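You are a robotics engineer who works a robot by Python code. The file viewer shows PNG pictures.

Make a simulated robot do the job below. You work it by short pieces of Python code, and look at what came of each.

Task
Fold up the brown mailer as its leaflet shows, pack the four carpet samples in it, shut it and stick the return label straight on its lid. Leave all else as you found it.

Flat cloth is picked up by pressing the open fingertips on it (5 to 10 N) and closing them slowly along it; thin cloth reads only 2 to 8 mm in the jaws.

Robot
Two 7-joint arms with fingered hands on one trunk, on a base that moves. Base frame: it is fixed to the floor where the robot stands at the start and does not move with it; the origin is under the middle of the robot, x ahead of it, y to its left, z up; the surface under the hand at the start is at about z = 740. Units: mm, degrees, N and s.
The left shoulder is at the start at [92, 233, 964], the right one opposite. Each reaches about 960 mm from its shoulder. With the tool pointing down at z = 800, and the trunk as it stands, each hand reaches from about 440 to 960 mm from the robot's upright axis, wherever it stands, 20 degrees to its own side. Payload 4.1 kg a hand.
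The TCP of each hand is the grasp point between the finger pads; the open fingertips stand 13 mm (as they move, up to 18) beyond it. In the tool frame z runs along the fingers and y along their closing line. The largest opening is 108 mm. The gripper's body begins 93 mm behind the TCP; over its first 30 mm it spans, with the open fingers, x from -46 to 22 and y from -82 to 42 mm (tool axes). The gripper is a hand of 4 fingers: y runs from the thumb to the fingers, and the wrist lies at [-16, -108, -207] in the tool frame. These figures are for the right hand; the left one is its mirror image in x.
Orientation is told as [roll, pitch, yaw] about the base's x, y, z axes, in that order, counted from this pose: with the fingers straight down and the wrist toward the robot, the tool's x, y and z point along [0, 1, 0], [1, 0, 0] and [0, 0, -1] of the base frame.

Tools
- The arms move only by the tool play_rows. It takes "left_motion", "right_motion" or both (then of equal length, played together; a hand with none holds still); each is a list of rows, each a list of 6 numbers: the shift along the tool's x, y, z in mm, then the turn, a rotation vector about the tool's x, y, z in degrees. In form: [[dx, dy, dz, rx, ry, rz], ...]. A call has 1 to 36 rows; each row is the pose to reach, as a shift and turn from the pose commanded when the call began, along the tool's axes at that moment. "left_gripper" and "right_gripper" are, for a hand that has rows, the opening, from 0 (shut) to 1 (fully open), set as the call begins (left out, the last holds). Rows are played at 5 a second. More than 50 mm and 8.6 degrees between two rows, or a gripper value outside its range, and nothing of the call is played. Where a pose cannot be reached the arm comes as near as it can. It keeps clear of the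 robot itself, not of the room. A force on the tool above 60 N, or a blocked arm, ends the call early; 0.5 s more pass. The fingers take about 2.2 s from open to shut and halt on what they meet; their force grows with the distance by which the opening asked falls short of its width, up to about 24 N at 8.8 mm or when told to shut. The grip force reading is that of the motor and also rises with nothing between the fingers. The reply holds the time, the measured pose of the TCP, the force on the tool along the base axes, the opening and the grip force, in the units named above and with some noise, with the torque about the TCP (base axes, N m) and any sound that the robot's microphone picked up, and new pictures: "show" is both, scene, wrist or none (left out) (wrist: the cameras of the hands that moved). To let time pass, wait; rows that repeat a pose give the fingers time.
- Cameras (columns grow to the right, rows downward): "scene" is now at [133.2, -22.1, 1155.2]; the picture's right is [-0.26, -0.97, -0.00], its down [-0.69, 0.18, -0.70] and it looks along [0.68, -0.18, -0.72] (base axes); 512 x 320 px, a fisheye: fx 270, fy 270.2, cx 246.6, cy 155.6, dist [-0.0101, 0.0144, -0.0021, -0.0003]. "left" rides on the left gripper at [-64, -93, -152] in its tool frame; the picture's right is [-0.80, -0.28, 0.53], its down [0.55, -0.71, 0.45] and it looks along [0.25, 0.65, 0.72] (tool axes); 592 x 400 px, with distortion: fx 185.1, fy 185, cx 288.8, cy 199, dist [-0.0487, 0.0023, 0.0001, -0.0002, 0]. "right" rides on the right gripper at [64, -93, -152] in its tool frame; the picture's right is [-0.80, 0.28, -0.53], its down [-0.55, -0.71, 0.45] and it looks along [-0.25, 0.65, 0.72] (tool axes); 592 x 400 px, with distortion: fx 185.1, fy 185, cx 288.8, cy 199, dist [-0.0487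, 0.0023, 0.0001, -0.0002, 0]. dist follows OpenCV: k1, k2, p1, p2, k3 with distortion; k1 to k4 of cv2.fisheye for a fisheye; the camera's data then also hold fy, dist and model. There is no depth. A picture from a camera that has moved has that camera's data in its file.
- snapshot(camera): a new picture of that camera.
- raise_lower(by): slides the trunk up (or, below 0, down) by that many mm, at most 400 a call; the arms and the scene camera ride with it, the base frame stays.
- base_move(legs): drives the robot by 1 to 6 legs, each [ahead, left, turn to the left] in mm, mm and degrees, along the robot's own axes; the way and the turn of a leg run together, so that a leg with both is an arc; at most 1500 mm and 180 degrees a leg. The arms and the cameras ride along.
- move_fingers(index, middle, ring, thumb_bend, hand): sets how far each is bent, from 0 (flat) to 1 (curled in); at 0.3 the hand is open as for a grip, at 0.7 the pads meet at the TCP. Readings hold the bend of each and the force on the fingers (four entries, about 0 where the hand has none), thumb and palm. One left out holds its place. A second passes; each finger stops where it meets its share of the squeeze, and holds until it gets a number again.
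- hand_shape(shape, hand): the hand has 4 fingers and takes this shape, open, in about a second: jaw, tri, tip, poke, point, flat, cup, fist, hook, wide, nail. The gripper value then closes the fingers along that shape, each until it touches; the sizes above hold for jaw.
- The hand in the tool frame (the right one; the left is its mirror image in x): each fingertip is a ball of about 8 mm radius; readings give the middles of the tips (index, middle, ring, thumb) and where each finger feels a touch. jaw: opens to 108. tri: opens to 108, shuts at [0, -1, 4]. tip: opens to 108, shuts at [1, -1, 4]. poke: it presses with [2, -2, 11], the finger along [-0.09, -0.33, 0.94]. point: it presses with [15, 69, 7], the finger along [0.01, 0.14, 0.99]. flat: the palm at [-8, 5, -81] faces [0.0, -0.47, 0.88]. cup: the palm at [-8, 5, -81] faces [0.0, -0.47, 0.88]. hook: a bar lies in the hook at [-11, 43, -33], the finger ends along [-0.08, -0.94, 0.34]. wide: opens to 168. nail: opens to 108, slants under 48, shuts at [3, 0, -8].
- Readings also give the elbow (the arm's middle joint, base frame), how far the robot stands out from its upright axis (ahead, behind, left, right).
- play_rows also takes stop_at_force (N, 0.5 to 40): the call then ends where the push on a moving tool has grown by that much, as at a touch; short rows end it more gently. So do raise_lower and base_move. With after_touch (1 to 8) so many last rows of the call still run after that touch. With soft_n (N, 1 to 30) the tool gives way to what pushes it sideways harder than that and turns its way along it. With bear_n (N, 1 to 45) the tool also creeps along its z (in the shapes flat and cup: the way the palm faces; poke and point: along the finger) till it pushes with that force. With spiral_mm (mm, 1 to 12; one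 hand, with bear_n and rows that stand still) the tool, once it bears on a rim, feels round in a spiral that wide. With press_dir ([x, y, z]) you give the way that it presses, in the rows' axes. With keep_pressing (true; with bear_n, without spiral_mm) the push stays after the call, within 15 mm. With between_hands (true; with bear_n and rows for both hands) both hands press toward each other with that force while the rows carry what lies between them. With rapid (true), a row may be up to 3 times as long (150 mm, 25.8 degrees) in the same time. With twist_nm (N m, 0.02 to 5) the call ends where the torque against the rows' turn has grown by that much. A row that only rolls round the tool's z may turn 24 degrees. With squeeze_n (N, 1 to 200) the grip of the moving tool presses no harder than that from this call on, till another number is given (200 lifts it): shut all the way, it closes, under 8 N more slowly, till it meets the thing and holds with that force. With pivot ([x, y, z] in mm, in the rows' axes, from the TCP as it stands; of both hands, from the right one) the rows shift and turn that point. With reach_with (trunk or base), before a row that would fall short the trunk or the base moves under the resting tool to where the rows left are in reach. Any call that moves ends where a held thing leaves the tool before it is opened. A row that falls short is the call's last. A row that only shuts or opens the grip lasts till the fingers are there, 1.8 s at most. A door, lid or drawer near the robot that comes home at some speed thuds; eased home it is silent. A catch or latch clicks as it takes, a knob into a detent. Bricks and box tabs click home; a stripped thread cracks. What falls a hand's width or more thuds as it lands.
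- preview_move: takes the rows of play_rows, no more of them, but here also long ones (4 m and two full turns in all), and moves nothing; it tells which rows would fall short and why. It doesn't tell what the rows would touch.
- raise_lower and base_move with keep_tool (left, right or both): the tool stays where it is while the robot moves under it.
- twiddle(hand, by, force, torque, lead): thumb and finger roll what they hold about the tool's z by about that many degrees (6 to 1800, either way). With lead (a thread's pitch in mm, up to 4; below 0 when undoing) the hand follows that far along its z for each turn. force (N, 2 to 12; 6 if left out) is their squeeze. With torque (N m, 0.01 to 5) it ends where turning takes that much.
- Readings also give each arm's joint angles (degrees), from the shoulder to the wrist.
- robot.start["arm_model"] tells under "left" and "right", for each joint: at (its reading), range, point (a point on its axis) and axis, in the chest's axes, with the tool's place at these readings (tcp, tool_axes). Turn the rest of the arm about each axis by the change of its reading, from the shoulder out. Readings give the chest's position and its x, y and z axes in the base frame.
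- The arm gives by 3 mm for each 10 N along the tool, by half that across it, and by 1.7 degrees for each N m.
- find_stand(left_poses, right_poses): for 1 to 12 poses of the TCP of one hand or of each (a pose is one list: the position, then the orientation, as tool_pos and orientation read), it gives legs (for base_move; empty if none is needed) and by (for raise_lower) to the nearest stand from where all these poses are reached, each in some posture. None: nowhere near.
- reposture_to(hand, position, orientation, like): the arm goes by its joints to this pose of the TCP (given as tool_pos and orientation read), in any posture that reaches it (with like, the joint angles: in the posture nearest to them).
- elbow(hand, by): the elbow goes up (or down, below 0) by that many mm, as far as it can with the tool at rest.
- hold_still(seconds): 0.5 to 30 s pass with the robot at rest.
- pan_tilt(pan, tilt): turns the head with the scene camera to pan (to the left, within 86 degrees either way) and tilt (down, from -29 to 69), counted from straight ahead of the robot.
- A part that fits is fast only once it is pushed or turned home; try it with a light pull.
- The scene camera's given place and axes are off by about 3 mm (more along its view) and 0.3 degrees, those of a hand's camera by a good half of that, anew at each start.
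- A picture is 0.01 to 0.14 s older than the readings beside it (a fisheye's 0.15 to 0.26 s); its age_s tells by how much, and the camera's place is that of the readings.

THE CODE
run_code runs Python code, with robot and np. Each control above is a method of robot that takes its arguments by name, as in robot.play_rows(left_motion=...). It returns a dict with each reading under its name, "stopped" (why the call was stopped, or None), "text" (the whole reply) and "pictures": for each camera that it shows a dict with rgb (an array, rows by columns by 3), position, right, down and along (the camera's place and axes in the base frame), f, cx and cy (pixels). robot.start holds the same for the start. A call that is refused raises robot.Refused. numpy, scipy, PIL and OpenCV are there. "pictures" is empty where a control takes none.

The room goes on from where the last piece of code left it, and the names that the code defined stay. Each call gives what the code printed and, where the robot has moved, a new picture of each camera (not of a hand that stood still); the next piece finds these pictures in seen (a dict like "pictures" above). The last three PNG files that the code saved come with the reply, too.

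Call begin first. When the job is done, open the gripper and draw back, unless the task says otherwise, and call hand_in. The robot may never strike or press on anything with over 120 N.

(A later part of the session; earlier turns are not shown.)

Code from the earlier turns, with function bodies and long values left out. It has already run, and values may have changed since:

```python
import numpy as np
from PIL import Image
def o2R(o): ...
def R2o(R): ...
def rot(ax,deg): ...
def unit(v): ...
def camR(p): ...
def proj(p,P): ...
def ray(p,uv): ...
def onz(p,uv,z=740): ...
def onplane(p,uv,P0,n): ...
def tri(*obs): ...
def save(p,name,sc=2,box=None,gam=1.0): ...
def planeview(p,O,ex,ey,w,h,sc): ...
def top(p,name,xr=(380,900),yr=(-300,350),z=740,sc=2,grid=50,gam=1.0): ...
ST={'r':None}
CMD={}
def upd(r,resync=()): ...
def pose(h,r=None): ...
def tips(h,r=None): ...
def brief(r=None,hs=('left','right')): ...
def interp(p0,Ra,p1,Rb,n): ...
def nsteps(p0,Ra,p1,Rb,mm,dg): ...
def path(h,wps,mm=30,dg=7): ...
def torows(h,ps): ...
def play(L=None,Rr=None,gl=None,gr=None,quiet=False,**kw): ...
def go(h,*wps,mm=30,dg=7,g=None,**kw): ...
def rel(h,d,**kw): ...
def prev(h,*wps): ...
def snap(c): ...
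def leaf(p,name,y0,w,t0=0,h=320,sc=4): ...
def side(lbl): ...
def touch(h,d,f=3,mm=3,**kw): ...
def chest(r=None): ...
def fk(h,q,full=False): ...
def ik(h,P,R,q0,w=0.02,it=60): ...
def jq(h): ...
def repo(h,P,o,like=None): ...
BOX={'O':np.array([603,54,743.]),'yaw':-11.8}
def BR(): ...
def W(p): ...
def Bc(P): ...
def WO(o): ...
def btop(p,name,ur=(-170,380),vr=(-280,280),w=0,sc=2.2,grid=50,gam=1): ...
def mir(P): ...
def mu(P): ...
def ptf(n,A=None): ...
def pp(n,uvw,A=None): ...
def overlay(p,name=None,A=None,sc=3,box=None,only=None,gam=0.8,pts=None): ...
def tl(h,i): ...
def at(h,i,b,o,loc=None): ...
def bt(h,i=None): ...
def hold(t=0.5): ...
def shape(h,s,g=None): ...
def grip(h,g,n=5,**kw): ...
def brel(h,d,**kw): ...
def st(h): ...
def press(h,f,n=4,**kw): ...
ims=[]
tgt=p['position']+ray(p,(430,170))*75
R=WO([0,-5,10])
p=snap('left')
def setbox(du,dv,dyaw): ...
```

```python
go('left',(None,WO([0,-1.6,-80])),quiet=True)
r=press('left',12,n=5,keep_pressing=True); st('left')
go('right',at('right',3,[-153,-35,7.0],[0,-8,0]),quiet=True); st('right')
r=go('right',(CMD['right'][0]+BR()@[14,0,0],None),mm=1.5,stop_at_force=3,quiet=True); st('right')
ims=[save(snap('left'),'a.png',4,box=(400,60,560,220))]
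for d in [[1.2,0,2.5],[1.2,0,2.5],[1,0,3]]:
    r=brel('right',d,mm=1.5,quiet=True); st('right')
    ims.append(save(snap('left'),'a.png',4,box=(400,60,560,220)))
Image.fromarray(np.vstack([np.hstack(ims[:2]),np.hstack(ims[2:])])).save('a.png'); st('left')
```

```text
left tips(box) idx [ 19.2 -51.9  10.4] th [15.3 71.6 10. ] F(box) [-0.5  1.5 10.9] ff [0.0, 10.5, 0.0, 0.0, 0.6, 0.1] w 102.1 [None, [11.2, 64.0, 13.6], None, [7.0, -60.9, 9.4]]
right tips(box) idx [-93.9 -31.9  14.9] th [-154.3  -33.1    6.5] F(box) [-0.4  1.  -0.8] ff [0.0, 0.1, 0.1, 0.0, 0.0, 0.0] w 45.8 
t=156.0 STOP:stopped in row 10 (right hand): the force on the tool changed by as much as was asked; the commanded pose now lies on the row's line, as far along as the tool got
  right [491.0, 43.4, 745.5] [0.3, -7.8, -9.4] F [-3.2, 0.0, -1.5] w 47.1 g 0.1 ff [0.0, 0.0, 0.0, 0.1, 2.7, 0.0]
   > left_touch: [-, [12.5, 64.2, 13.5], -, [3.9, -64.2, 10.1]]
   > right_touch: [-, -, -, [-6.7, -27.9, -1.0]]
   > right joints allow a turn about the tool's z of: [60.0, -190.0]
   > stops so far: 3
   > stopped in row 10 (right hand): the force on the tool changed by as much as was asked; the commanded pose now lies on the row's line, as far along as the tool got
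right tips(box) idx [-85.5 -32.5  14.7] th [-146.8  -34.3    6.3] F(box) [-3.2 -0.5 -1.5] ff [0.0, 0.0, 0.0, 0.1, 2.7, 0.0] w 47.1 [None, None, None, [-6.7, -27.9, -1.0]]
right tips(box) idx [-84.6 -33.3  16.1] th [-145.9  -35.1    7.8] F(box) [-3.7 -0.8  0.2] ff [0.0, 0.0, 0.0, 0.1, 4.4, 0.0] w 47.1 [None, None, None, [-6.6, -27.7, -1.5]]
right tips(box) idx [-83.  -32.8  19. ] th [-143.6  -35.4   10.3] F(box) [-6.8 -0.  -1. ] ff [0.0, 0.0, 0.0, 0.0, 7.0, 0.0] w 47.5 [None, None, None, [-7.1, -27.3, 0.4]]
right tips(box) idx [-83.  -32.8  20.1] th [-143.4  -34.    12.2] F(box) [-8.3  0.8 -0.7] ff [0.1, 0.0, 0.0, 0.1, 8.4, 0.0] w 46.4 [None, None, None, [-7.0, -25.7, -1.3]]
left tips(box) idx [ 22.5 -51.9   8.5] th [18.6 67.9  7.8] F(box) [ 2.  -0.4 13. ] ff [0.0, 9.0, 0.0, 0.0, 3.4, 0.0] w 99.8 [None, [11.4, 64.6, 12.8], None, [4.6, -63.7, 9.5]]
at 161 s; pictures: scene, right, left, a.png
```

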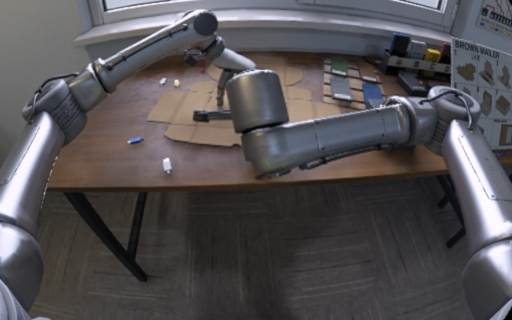

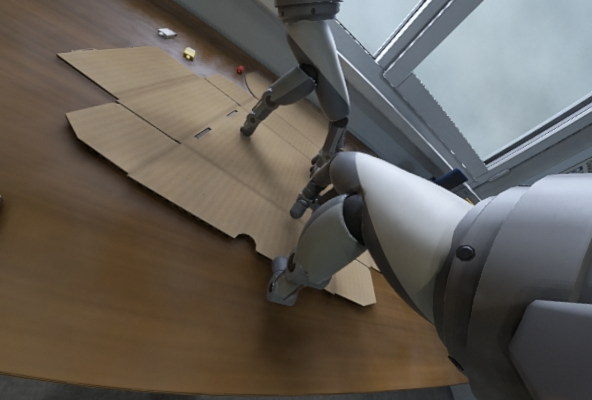

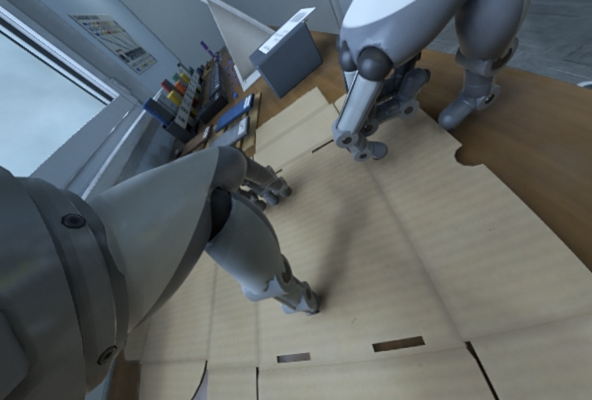

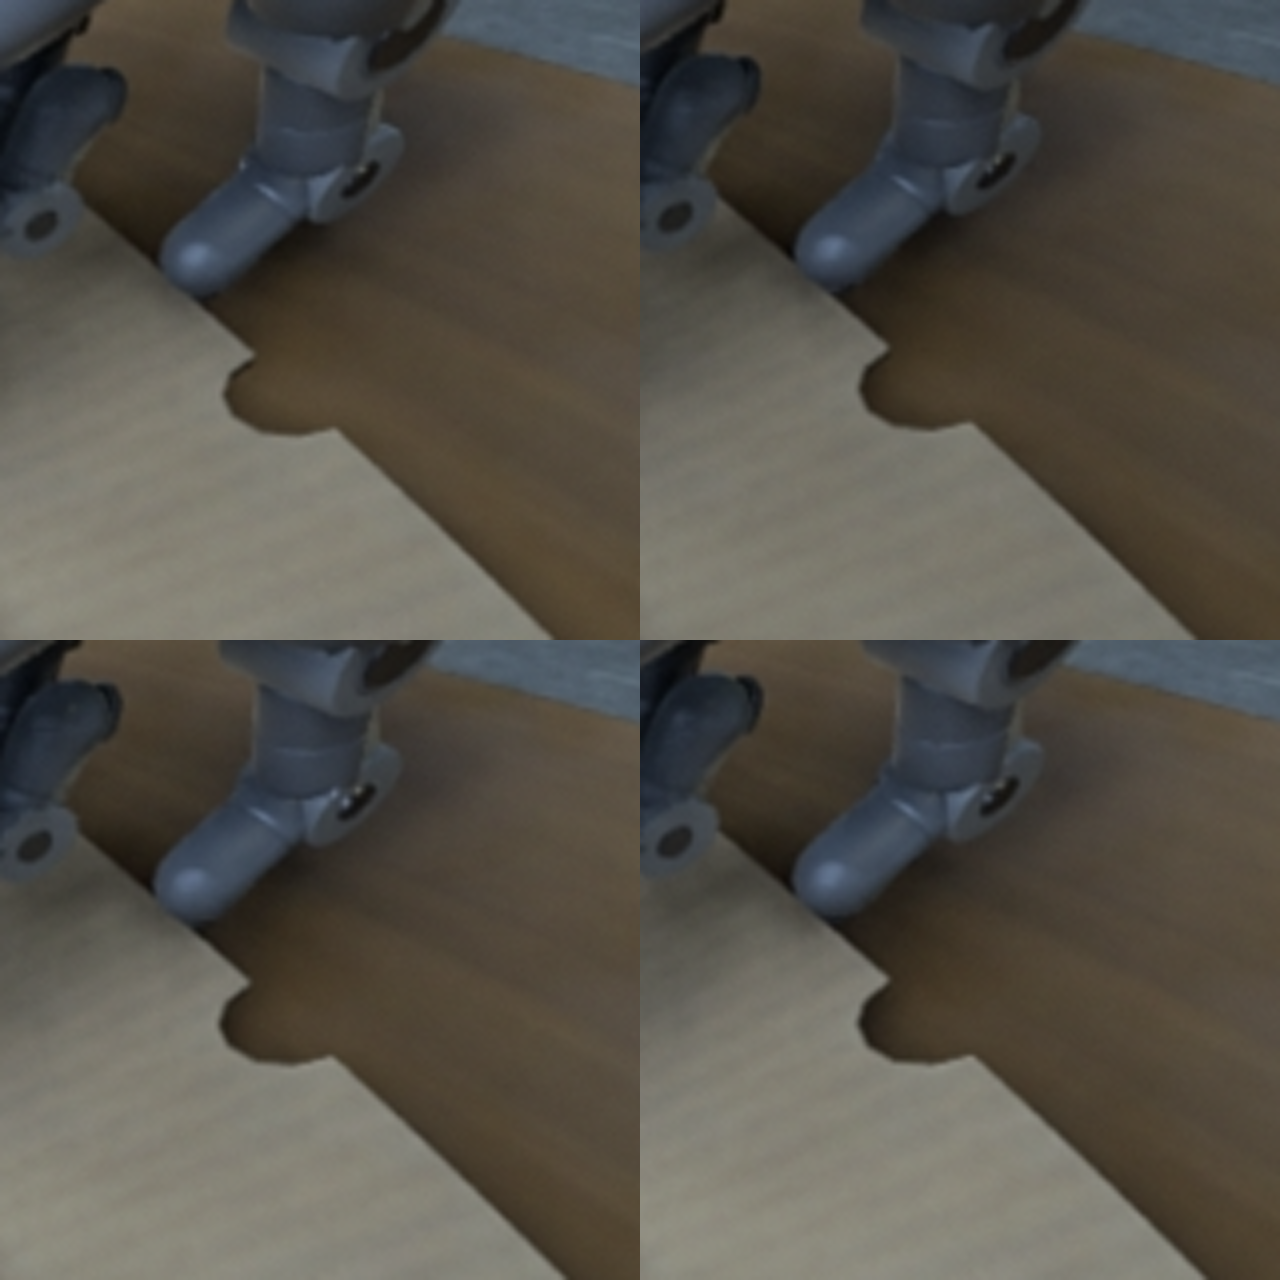

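```python
def arc(h,hp,ax,deg,step=4,turn=1.0,loc=(0,0,0),dr=0):
    p,R=CMD[h]; H=W(hp); a=BR()@unit(ax); n=max(1,int(np.ceil(abs(deg)/step))); out=[]
    x=p+R@np.array(loc,float); d=x-H; dp=d-a*(d@a)
    for k in range(1,n+1):
        Q=rot(a,deg*k/n); Rk=rot(a,deg*turn*k/n)@R
        out.append((H+Q@(d+unit(dp)*dr*k/n)-Rk@np.array(loc,float),Rk))
    return out
def run(h,ps,**kw):
    kw.setdefault('quiet',True)
    return play(L=ps,**kw) if h=='left' else play(Rr=ps,**kw)
ims=[]
for k in range(2):
    r=run('right',arc('right',[-73,0,0],[0,1,0],12,step=3,dr=0.7,turn=0.5,loc=[-2,-26,-3])); st('right')
    ims.append(save(snap('left'),'a.png',3,box=(340,20,592,320)))
Image.fromarray(np.hstack(ims)).save('a.png')
```

```text
right tips(box) idx [-74.6 -33.   29.2] th [-134.6  -33.9   28.4] F(box) [ 0.3  0.2 -0.1] ff [0.0, 0.1, 0.0, 0.1, 0.0, 0.0] w 44.7 
right tips(box) idx [-70.6 -34.   36.2] th [-131.2  -35.4   41.9] F(box) [-0.7  0.6 -0.1] ff [0.0, 0.0, 0.0, 0.1, 0.0, 0.1] w 45.0
at 167 s; pictures: scene, right, a.png
```

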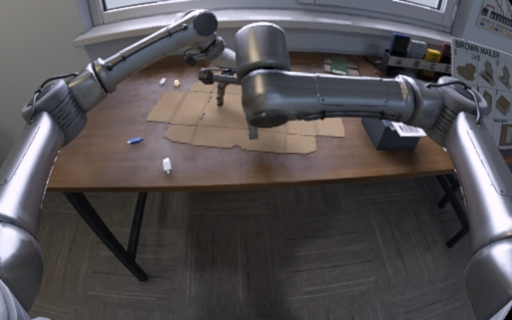

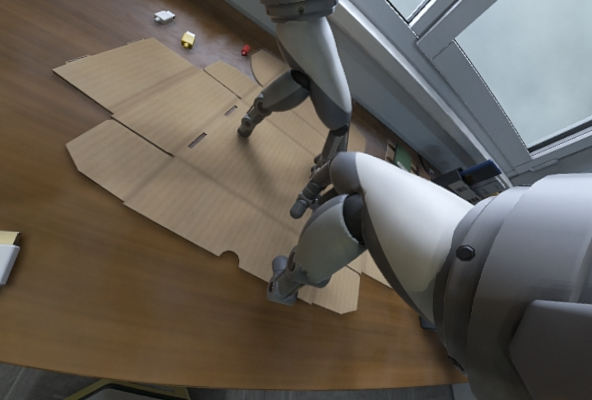

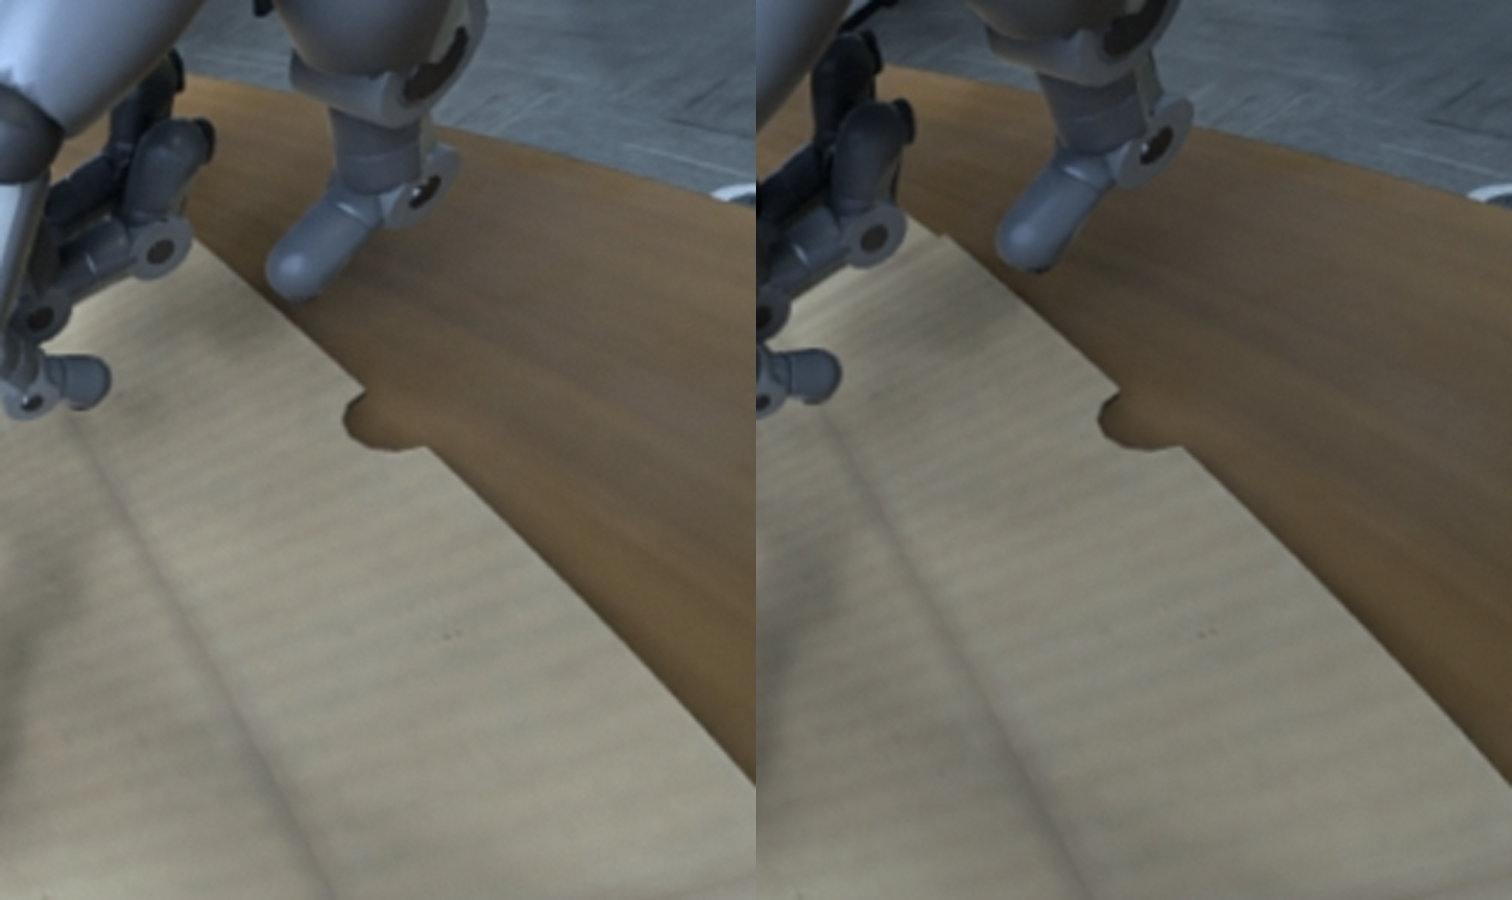

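```python
go('right',at('right',3,[-190,-40,60],[0,0,0]),quiet=True)
shape('right','point')
go('right',at('right',0,[-158,-35,40],[0,6,0]),at('right',0,[-158,-35,12],[0,6,0]),quiet=True)
r=touch('right',[0,0,-9],f=2,mm=1.5); st('right'); print(ST['r']['right_fingertips'][0],jq('right'))
brel('right',[0,0,0.3],quiet=True)
r=go('right',(CMD['right'][0]+BR()@[18,0,0],None),mm=1.5,stop_at_force=3,quiet=True); st('right')
save(snap('left'),'a.png',4,box=(380,20,592,220));
```

```text
t=175.2 STOP:stopped in row 6 (right hand): the force on the tool changed by as much as was asked; the commanded pose now lies on the row's line, as far along as the tool got
  right [374.4, 45.2, 753.2] [-0.2, 5.6, -9.5] F [0.4, 0.6, 0.1] w 0.0 g 0.0 ff [1.1, 0.0, 0.1, 0.0, 0.1, 0.0]
   > left_touch: [-, [12.4, 63.9, 13.0], -, [4.7, -62.9, 9.9]]
   > right_touch: [[14.1, 68.9, 6.9], -, -, -]
   > right joints allow a turn about the tool's z of: [50.0, -280.0]
   > stops so far: 3
   > stopped in row 6 (right hand): the force on the tool changed by as much as was asked; the commanded pose now lies on the row's line, as far along as the tool got
right tips(box) idx [-161.4  -35.1    3.4] th [-192.5  -38.4   35.9] F(box) [0.3 0.7 0.1] ff [1.1, 0.0, 0.1, 0.0, 0.1, 0.0] w 0.0 [[14.1, 68.9, 6.9], None, None, None]
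[15.0, 68.1, 0.1] [ 90.9  38.2 -81.6 140.8  63.  -98.6 125.5]
right tips(box) idx [-144.8  -36.6    4.5] th [-174.5  -39.3   36.1] F(box) [ 0.7 -0.2  0.2] ff [0.4, 0.0, 0.0, 0.0, 0.0, 0.0] w 103.9
at 180 s; pictures: scene, right, a.png
```

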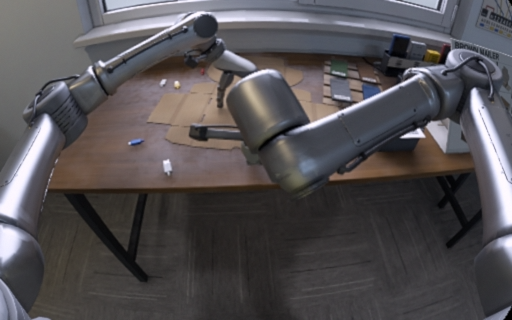

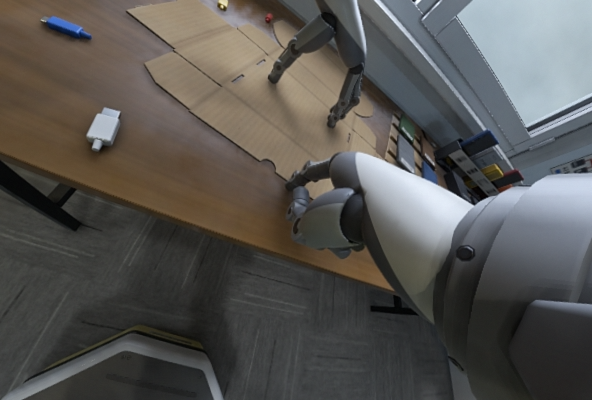

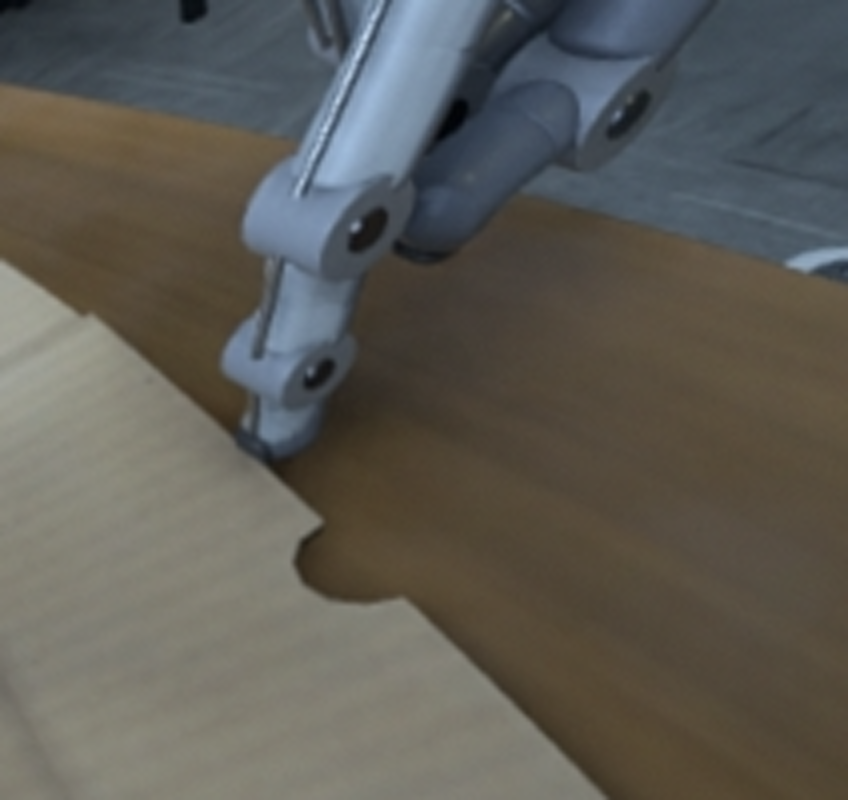

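```python
r=go('right',(CMD['right'][0]+BR()@[10,0,0],None),mm=1.2,stop_at_force=3,quiet=True); st('right')
ims=[save(snap('left'),'a.png',4,box=(400,60,560,220))]
for d in [[1,0,3],[1,0,3],[1,0,4]]:
    r=brel('right',d,mm=1.5,quiet=True); st('right')
    ims.append(save(snap('left'),'a.png',4,box=(400,60,560,220)))
Image.fromarray(np.vstack([np.hstack(ims[:2]),np.hstack(ims[2:])])).save('a.png'); st('left')
```

```text
t=183.1 STOP:stopped in row 5 (right hand): the force on the tool changed by as much as was asked; the commanded pose now lies on the row's line, as far along as the tool got
  right [393.1, 40.2, 753.4] [-0.1, 5.7, -9.3] F [-3.8, 1.2, 0.6] w 103.9 g 0.2 ff [4.5, 0.0, 0.0, 0.0, 0.0, 0.0]
   > left_touch: [-, [11.5, 64.2, 12.7], -, [3.6, -64.6, 9.1]]
   > right_touch: [[12.0, 71.5, 4.4], -, -, -]
   > right joints allow a turn about the tool's z of: [90.0, -280.0]
   > stops so far: 3
   > stopped in row 5 (right hand): the force on the tool changed by as much as was asked; the commanded pose now lies on the row's line, as far along as the tool got
right tips(box) idx [-144.3  -36.1    2.6] th [-173.2  -40.2   36.1] F(box) [-3.9  0.6  0.6] ff [4.5, 0.0, 0.0, 0.0, 0.0, 0.0] w 103.9 [[12.0, 71.5, 4.4], None, None, None]
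right tips(box) idx [-144.5  -35.4    3.9] th [-173.3  -37.6   36.9] F(box) [-7.2  0.3 -0.2] ff [6.1, 0.1, 0.0, 0.0, 0.0, 0.0] w 103.9 [[10.3, 73.4, 3.7], None, None, None]
right tips(box) idx [-138.8  -35.5    9.6] th [-170.   -39.    41.7] F(box) [0.9 0.5 0.2] ff [0.1, 0.1, 0.1, 0.1, 0.0, 0.1] w 0.0 
right tips(box) idx [-137.6  -35.6   14.3] th [-168.6  -38.9   46.6] F(box) [-0.   0.2  1.4] ff [0.1, 0.0, 0.0, 0.1, 0.0, 0.0] w 0.0 
left tips(box) idx [ 21.2 -53.5   8.6] th [17.7 66.2  9. ] F(box) [ 2.5 -0.8 11.5] ff [0.1, 8.6, 0.0, 0.1, 2.9, 0.0] w 99.3 [None, [12.4, 64.4, 12.3], None, [3.8, -64.8, 9.5]]
at 189 s; pictures: scene, right, a.png
```

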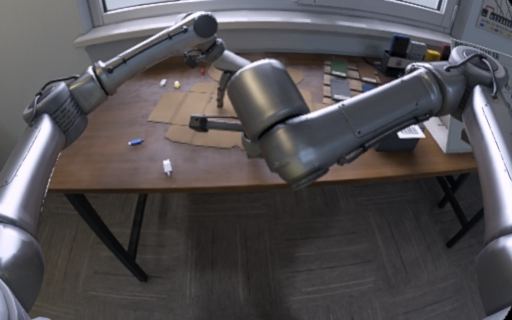

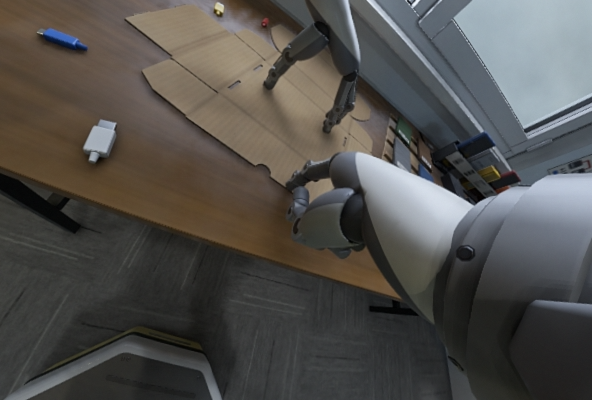

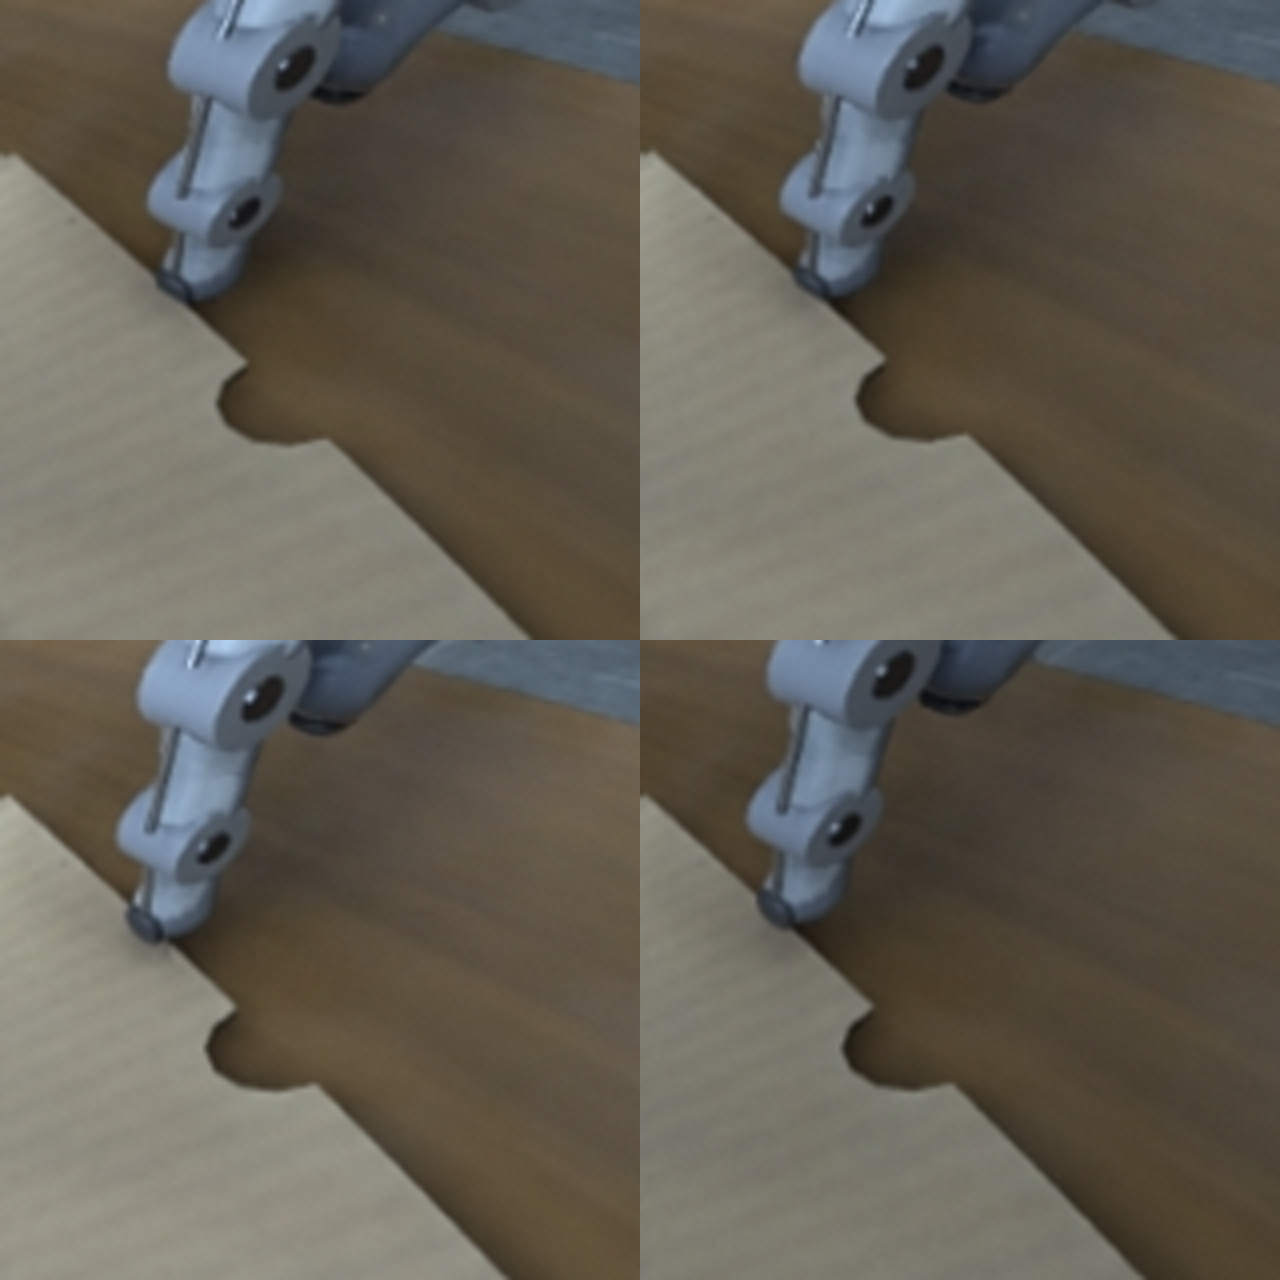

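```python
go('right',at('right',0,[-130,-40,70],[0,0,0]),quiet=True)
shape('right','nail',0.44)
def scoop_path(h,o,lift=16,roll=-32,n=12,fw=2.0):
    p,R=CMD[h]; loc=tl(h,3)+np.array([0,4.5,6.5]); x=p+R@loc
    d=WO([0,0,o[2]])[:,1]; ax=np.cross([0,0,1],d); out=[]
    for k in range(1,n+1):
        f=k/n; Rk=rot(ax,roll*f)@R
        out.append((x+np.array([0,0,lift*f**0.85])+d*fw*f*f-Rk@loc,Rk))
    return out,[float(a) for a in R.T@d]
go('right',at('right',3,[-152,-35,30],[0,-8,0]),at('right',3,[-152,-35,11],[0,-8,0]),quiet=True)
r=touch('right',[0,0,-9],f=1.5,mm=1.2); st('right'); print(jq('right'))
r=go('right',(CMD['right'][0]+BR()@[14,0,0],None),mm=1.5,stop_at_force=3.5,quiet=True); st('right')
ims=[save(snap('left'),'a.png',4,box=(400,60,560,220))]
ps,pd=scoop_path('right',[0,-8,0])
for i in range(3):
    pd=[float(a) for a in CMD['right'][1].T@BR()[:,0]]
    off=CMD['right'][0]-(ps[4*i-1][0] if i else CMD['right'][0]); off=BR()[:,0]*(off@BR()[:,0])
    run('right',[(a+off,b) for a,b in ps[4*i:4*i+4]],bear_n=5,press_dir=pd); st('right')
    ims.append(save(snap('left'),'a.png',4,box=(400,60,560,220)))
Image.fromarray(np.vstack([np.hstack(ims[:2]),np.hstack(ims[2:])])).save('a.png'); st('left')
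```

```text
t=199.8 STOP:stopped in row 6 (right hand): the force on the tool changed by as much as was asked; the commanded pose now lies on the row's line, as far along as the tool got
  right [487.4, 45.4, 744.6] [-0.2, -7.9, -9.9] F [1.0, 0.3, -0.5] w 47.7 g 0.1 ff [0.1, 0.0, 0.1, 0.1, 0.3, 0.0]
   > left_touch: [-, [11.4, 64.6, 12.4], -, [3.8, -64.3, 9.4]]
   > right_touch: [-, -, -, [3.3, -29.0, 0.5]]
   > right joints allow a turn about the tool's z of: [60.0, -80.0]
   > stops so far: 3
   > stopped in row 6 (right hand): the force on the tool changed by as much as was asked; the commanded pose now lies on the row's line, as far along as the tool got
right tips(box) idx [-88.1 -31.5  13.8] th [-150.   -33.6    6.4] F(box) [ 0.9  0.5 -0.5] ff [0.1, 0.0, 0.1, 0.1, 0.3, 0.0] w 47.7 [None, None, None, [3.3, -29.0, 0.5]]
[ 88.5  36.1 -88.7 127.3  43.3 -95.7 117.3]
right tips(box) idx [-75.4 -30.   14.6] th [-140.6  -31.2    5.2] F(box) [-2.9  1.2  1.3] ff [0.0, 0.1, 0.1, 0.0, 3.5, 0.1] w 48.1 [None, None, None, [-4.1, -30.8, -1.4]]
right tips(box) idx [-80.3 -31.   30. ] th [-142.3  -32.5   10.1] F(box) [-7.4  0.9 -0.4] ff [0.0, 0.0, 0.1, 0.0, 8.4, 0.1] w 48.5 [None, None, None, [-6.2, -30.2, 0.0]]
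right tips(box) idx [-84.7 -30.7  46.2] th [-138.8  -32.6   16.8] F(box) [-7.5  0.8 -1.2] ff [0.0, 0.1, 0.1, 0.1, 7.5, 0.0] w 47.5 [None, None, None, [-6.6, -27.5, 0.2]]
right tips(box) idx [-87.1 -32.4  60.8] th [-136.8  -33.1   21.2] F(box) [0.2 0.5 0.1] ff [0.0, 0.1, 0.0, 0.0, 0.0, 0.1] w 46.9 
left tips(box) idx [ 21.2 -53.5   9. ] th [17.9 66.2  9. ] F(box) [ 0.4 -0.1 11. ] ff [0.0, 8.3, 0.0, 0.0, 2.5, 0.0] w 99.7 [None, [11.9, 63.0, 12.2], None, [5.2, -62.8, 10.5]]
at 209 s; pictures: scene, right, a.png
```

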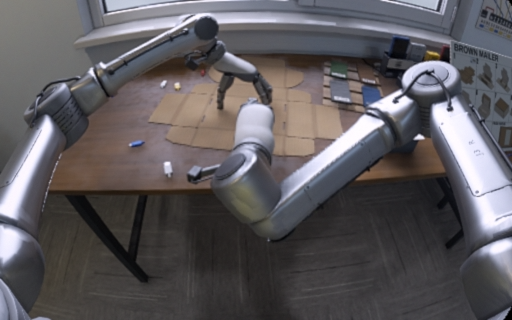

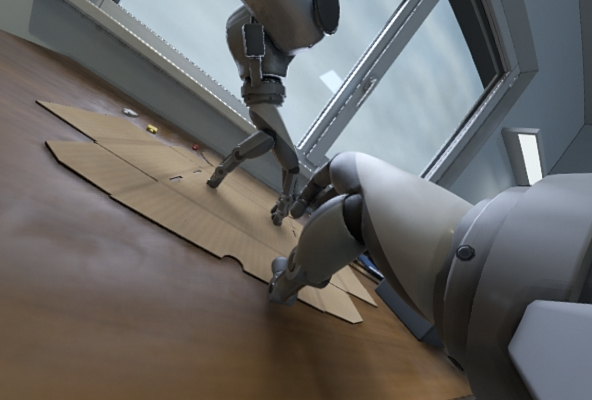

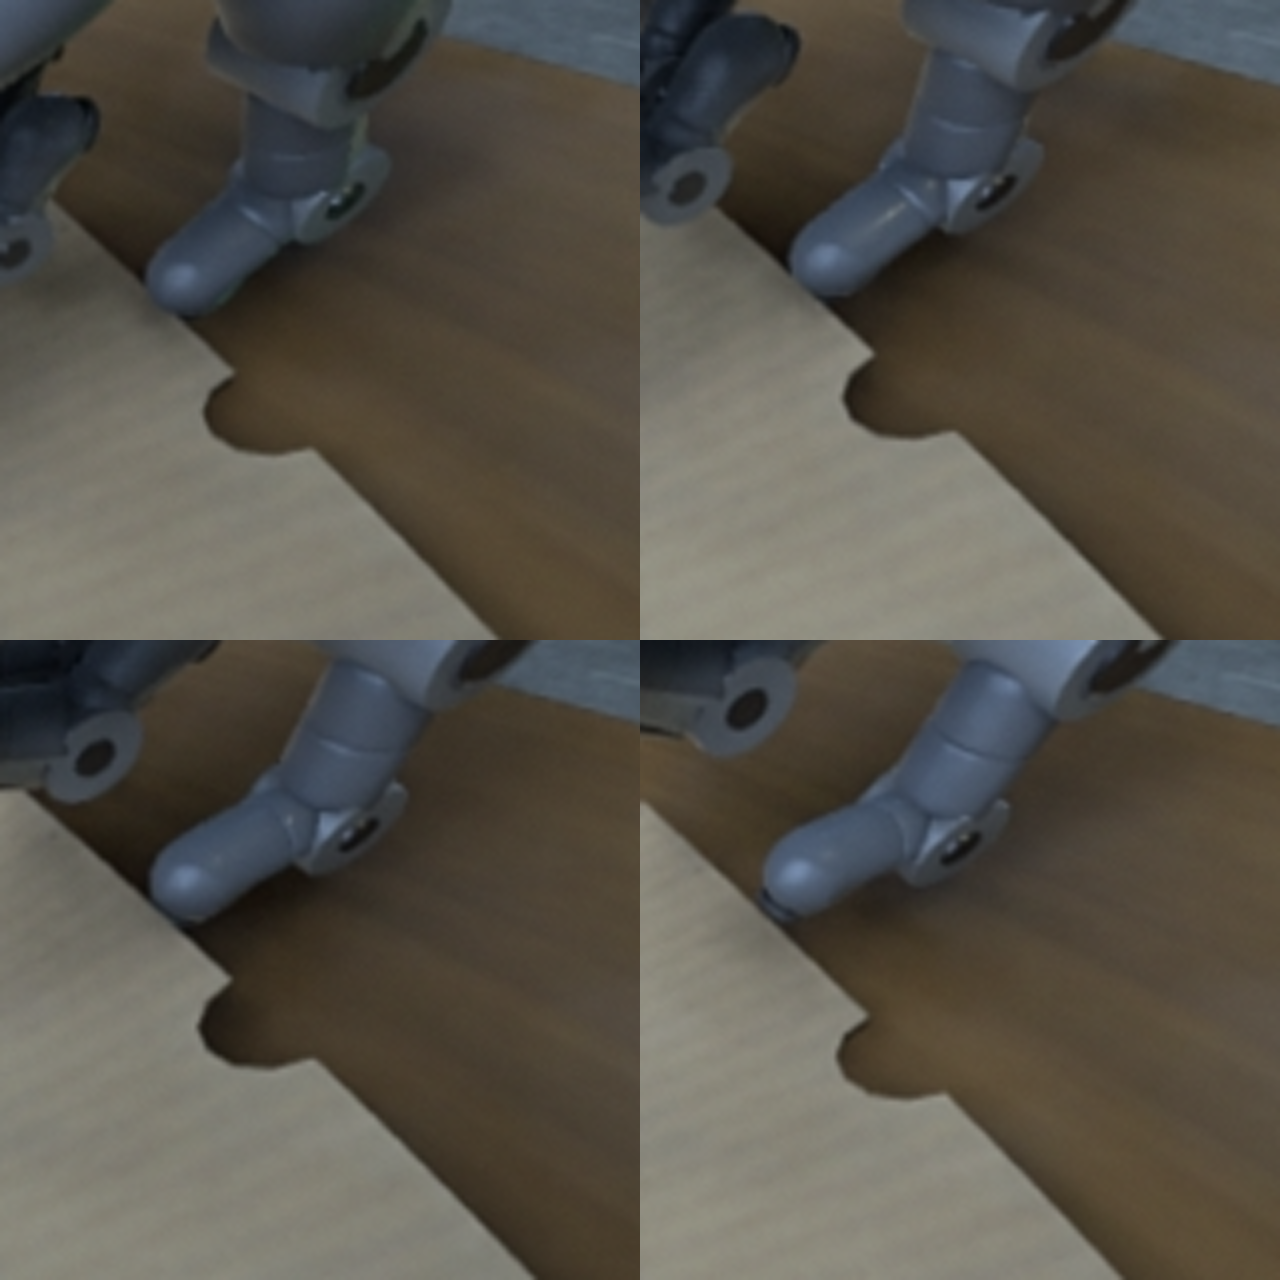

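```python
p=snap('right'); print(Bc(p['position']))
save(p,'a.png',4,box=(20,80,400,340),gam=0.7)
overlay(p,'b.png',sc=4,box=(20,80,400,340))
print(ST['r']['right_joint angles'])
```

```text
[-275.2   34.3   89.1]
[88.9, 29.6, -103.8, 128.9, 10.5, -114.8, 125.8]
at 211 s; pictures: a.png, b.png
```

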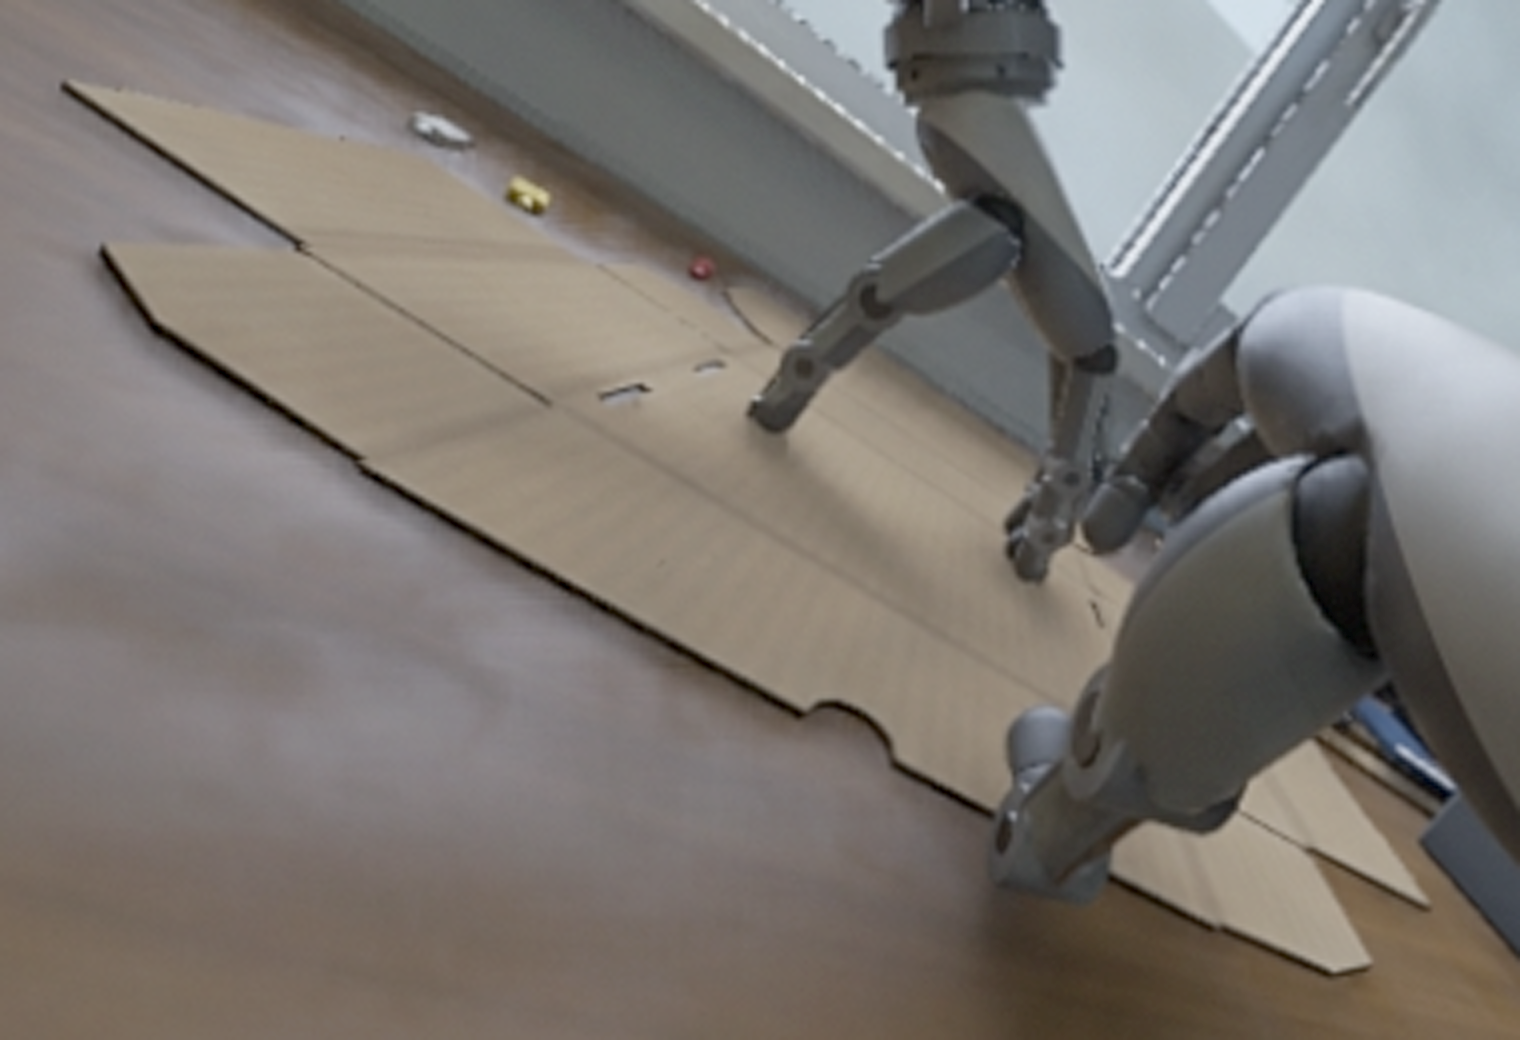

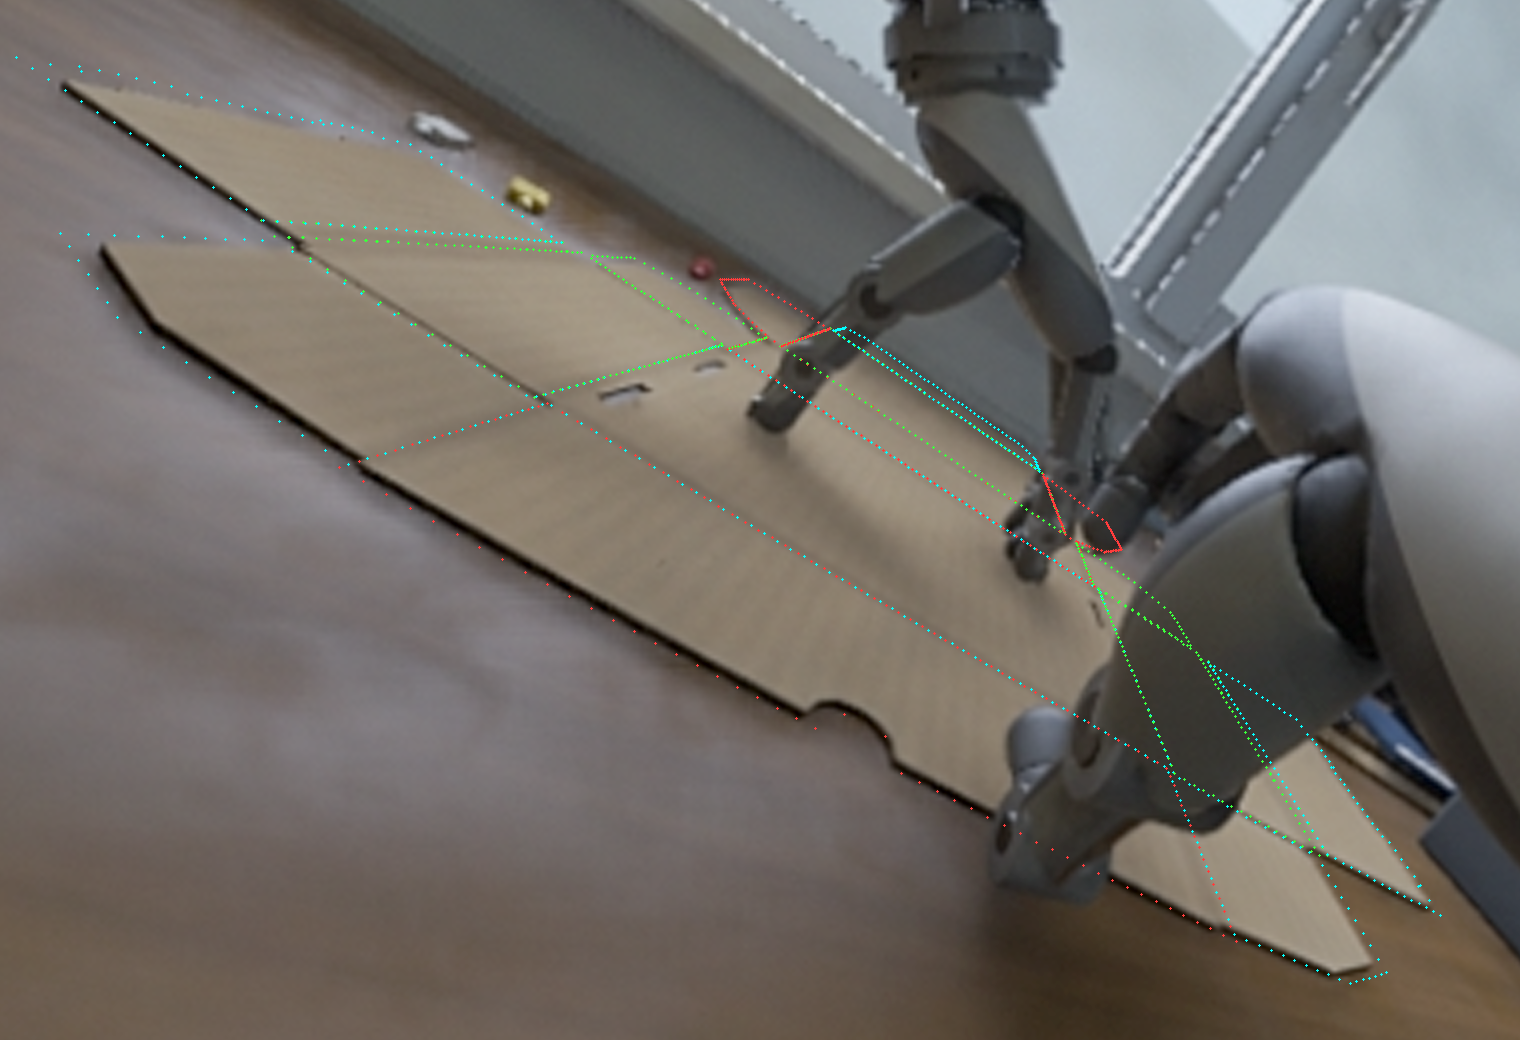

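```python
go('right',at('right',3,[-160,-35,40],[0,-25,0]),at('right',3,[-152,-35,30],[0,-8,0]),at('right',3,[-152,-35,11],[0,-8,0]),quiet=True)
r=press('left',25,n=6,keep_pressing=True); st('left')
r=touch('right',[0,0,-9],f=1.5,mm=1.2); st('right'); print(jq('right'))
r=go('right',(CMD['right'][0]+BR()@[20,0,0],None),mm=1.5,stop_at_force=10,quiet=True); st('right')
brel('right',[1.5,0,0],quiet=True); st('right')
ims=[save(snap('left'),'a.png',3,box=(380,20,592,260))]
for dg in [12,14,16]:
    run('right',arc('right',[-71,0,-1],[0,1,0],dg,step=3.5,turn=0,loc=tl('right',3)+[0,3,9])); st('right')
    ims.append(save(snap('left'),'a.png',3,box=(380,20,592,260)))
Image.fromarray(np.vstack([np.hstack(ims[:2]),np.hstack(ims[2:])])).save('a.png'); st('left')
```

```text
left tips(box) idx [ 21.3 -53.7   9.4] th [16.4 67.3  6.9] F(box) [ 0.1  1.8 25.7] ff [0.0, 17.1, 0.0, 0.0, 9.2, 0.0] w 100.2 [None, [9.7, 63.6, 13.0], None, [3.0, -66.0, 8.2]]
t=218.8 STOP:stopped in row 6 (right hand): the force on the tool changed by as much as was asked; the commanded pose now lies on the row's line, as far along as the tool got
  right [484.4, 44.1, 744.3] [0.4, -7.9, -9.6] F [0.6, 0.3, 0.0] w 46.9 g 0.0 ff [0.0, 0.0, 0.0, 0.1, 0.2, 0.0]
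   > left_touch: [-, [10.1, 64.0, 11.4], -, [3.8, -65.2, 9.2]]
   > right joints allow a turn about the tool's z of: [60.0, -90.0]
   > stops so far: 3
   > stopped in row 6 (right hand): the force on the tool changed by as much as was asked; the commanded pose now lies on the row's line, as far along as the tool got
right tips(box) idx [-90.9 -33.2  13.5] th [-154.   -34.3    6.5] F(box) [0.5 0.4 0. ] ff [0.0, 0.0, 0.0, 0.1, 0.2, 0.0] w 46.9 
[ 85.2  36.  -85.8 127.3  41.5 -97.4 115. ]
right tips(box) idx [-70.7 -32.8  14. ] th [-138.5  -36.2    6.3] F(box) [-8.3 -3.   1.9] ff [0.0, 0.0, 0.1, 0.0, 9.8, 0.0] w 48.8 [None, None, None, [-7.0, -32.9, 0.5]]
right tips(box) idx [-71.1 -32.7  13.9] th [-137.4  -34.     5.3] F(box) [-14.4  -3.4   2.1] ff [0.0, 0.1, 0.0, 0.0, 15.6, 0.1] w 48.9 [None, None, None, [-6.2, -33.5, 0.1]]
right tips(box) idx [-71.8 -33.5  25.4] th [-138.1  -34.7   16.6] F(box) [-11.9  -0.2  -0.4] ff [0.1, 0.0, 0.1, 0.1, 12.1, 0.1] w 48.8 [None, None, None, [-8.4, -31.9, -0.4]]
right tips(box) idx [-67.  -33.2  41.3] th [-133.1  -35.5   31.7] F(box) [-11.1   0.1   0.5] ff [0.1, 0.0, 0.0, 0.0, 10.7, 0.0] w 48.6 [None, None, None, [-8.4, -31.8, 1.7]]
right tips(box) idx [-53.9 -33.4  56.2] th [-109.7  -33.    50.5] F(box) [-0.8 -0.3  0.2] ff [0.0, 0.1, 0.0, 0.1, 0.0, 0.0] w 44.2 
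left tips(box) idx [ 21.5 -52.6   8.9] th [16.4 68.3  7.3] F(box) [ 1.9  0.7 24.6] ff [0.0, 15.4, 0.0, 0.0, 10.0, 0.1] w 100.1 [None, [10.3, 63.8, 11.6], None, [3.6, -66.1, 9.0]]
at 230 s; pictures: scene, right, a.png
```

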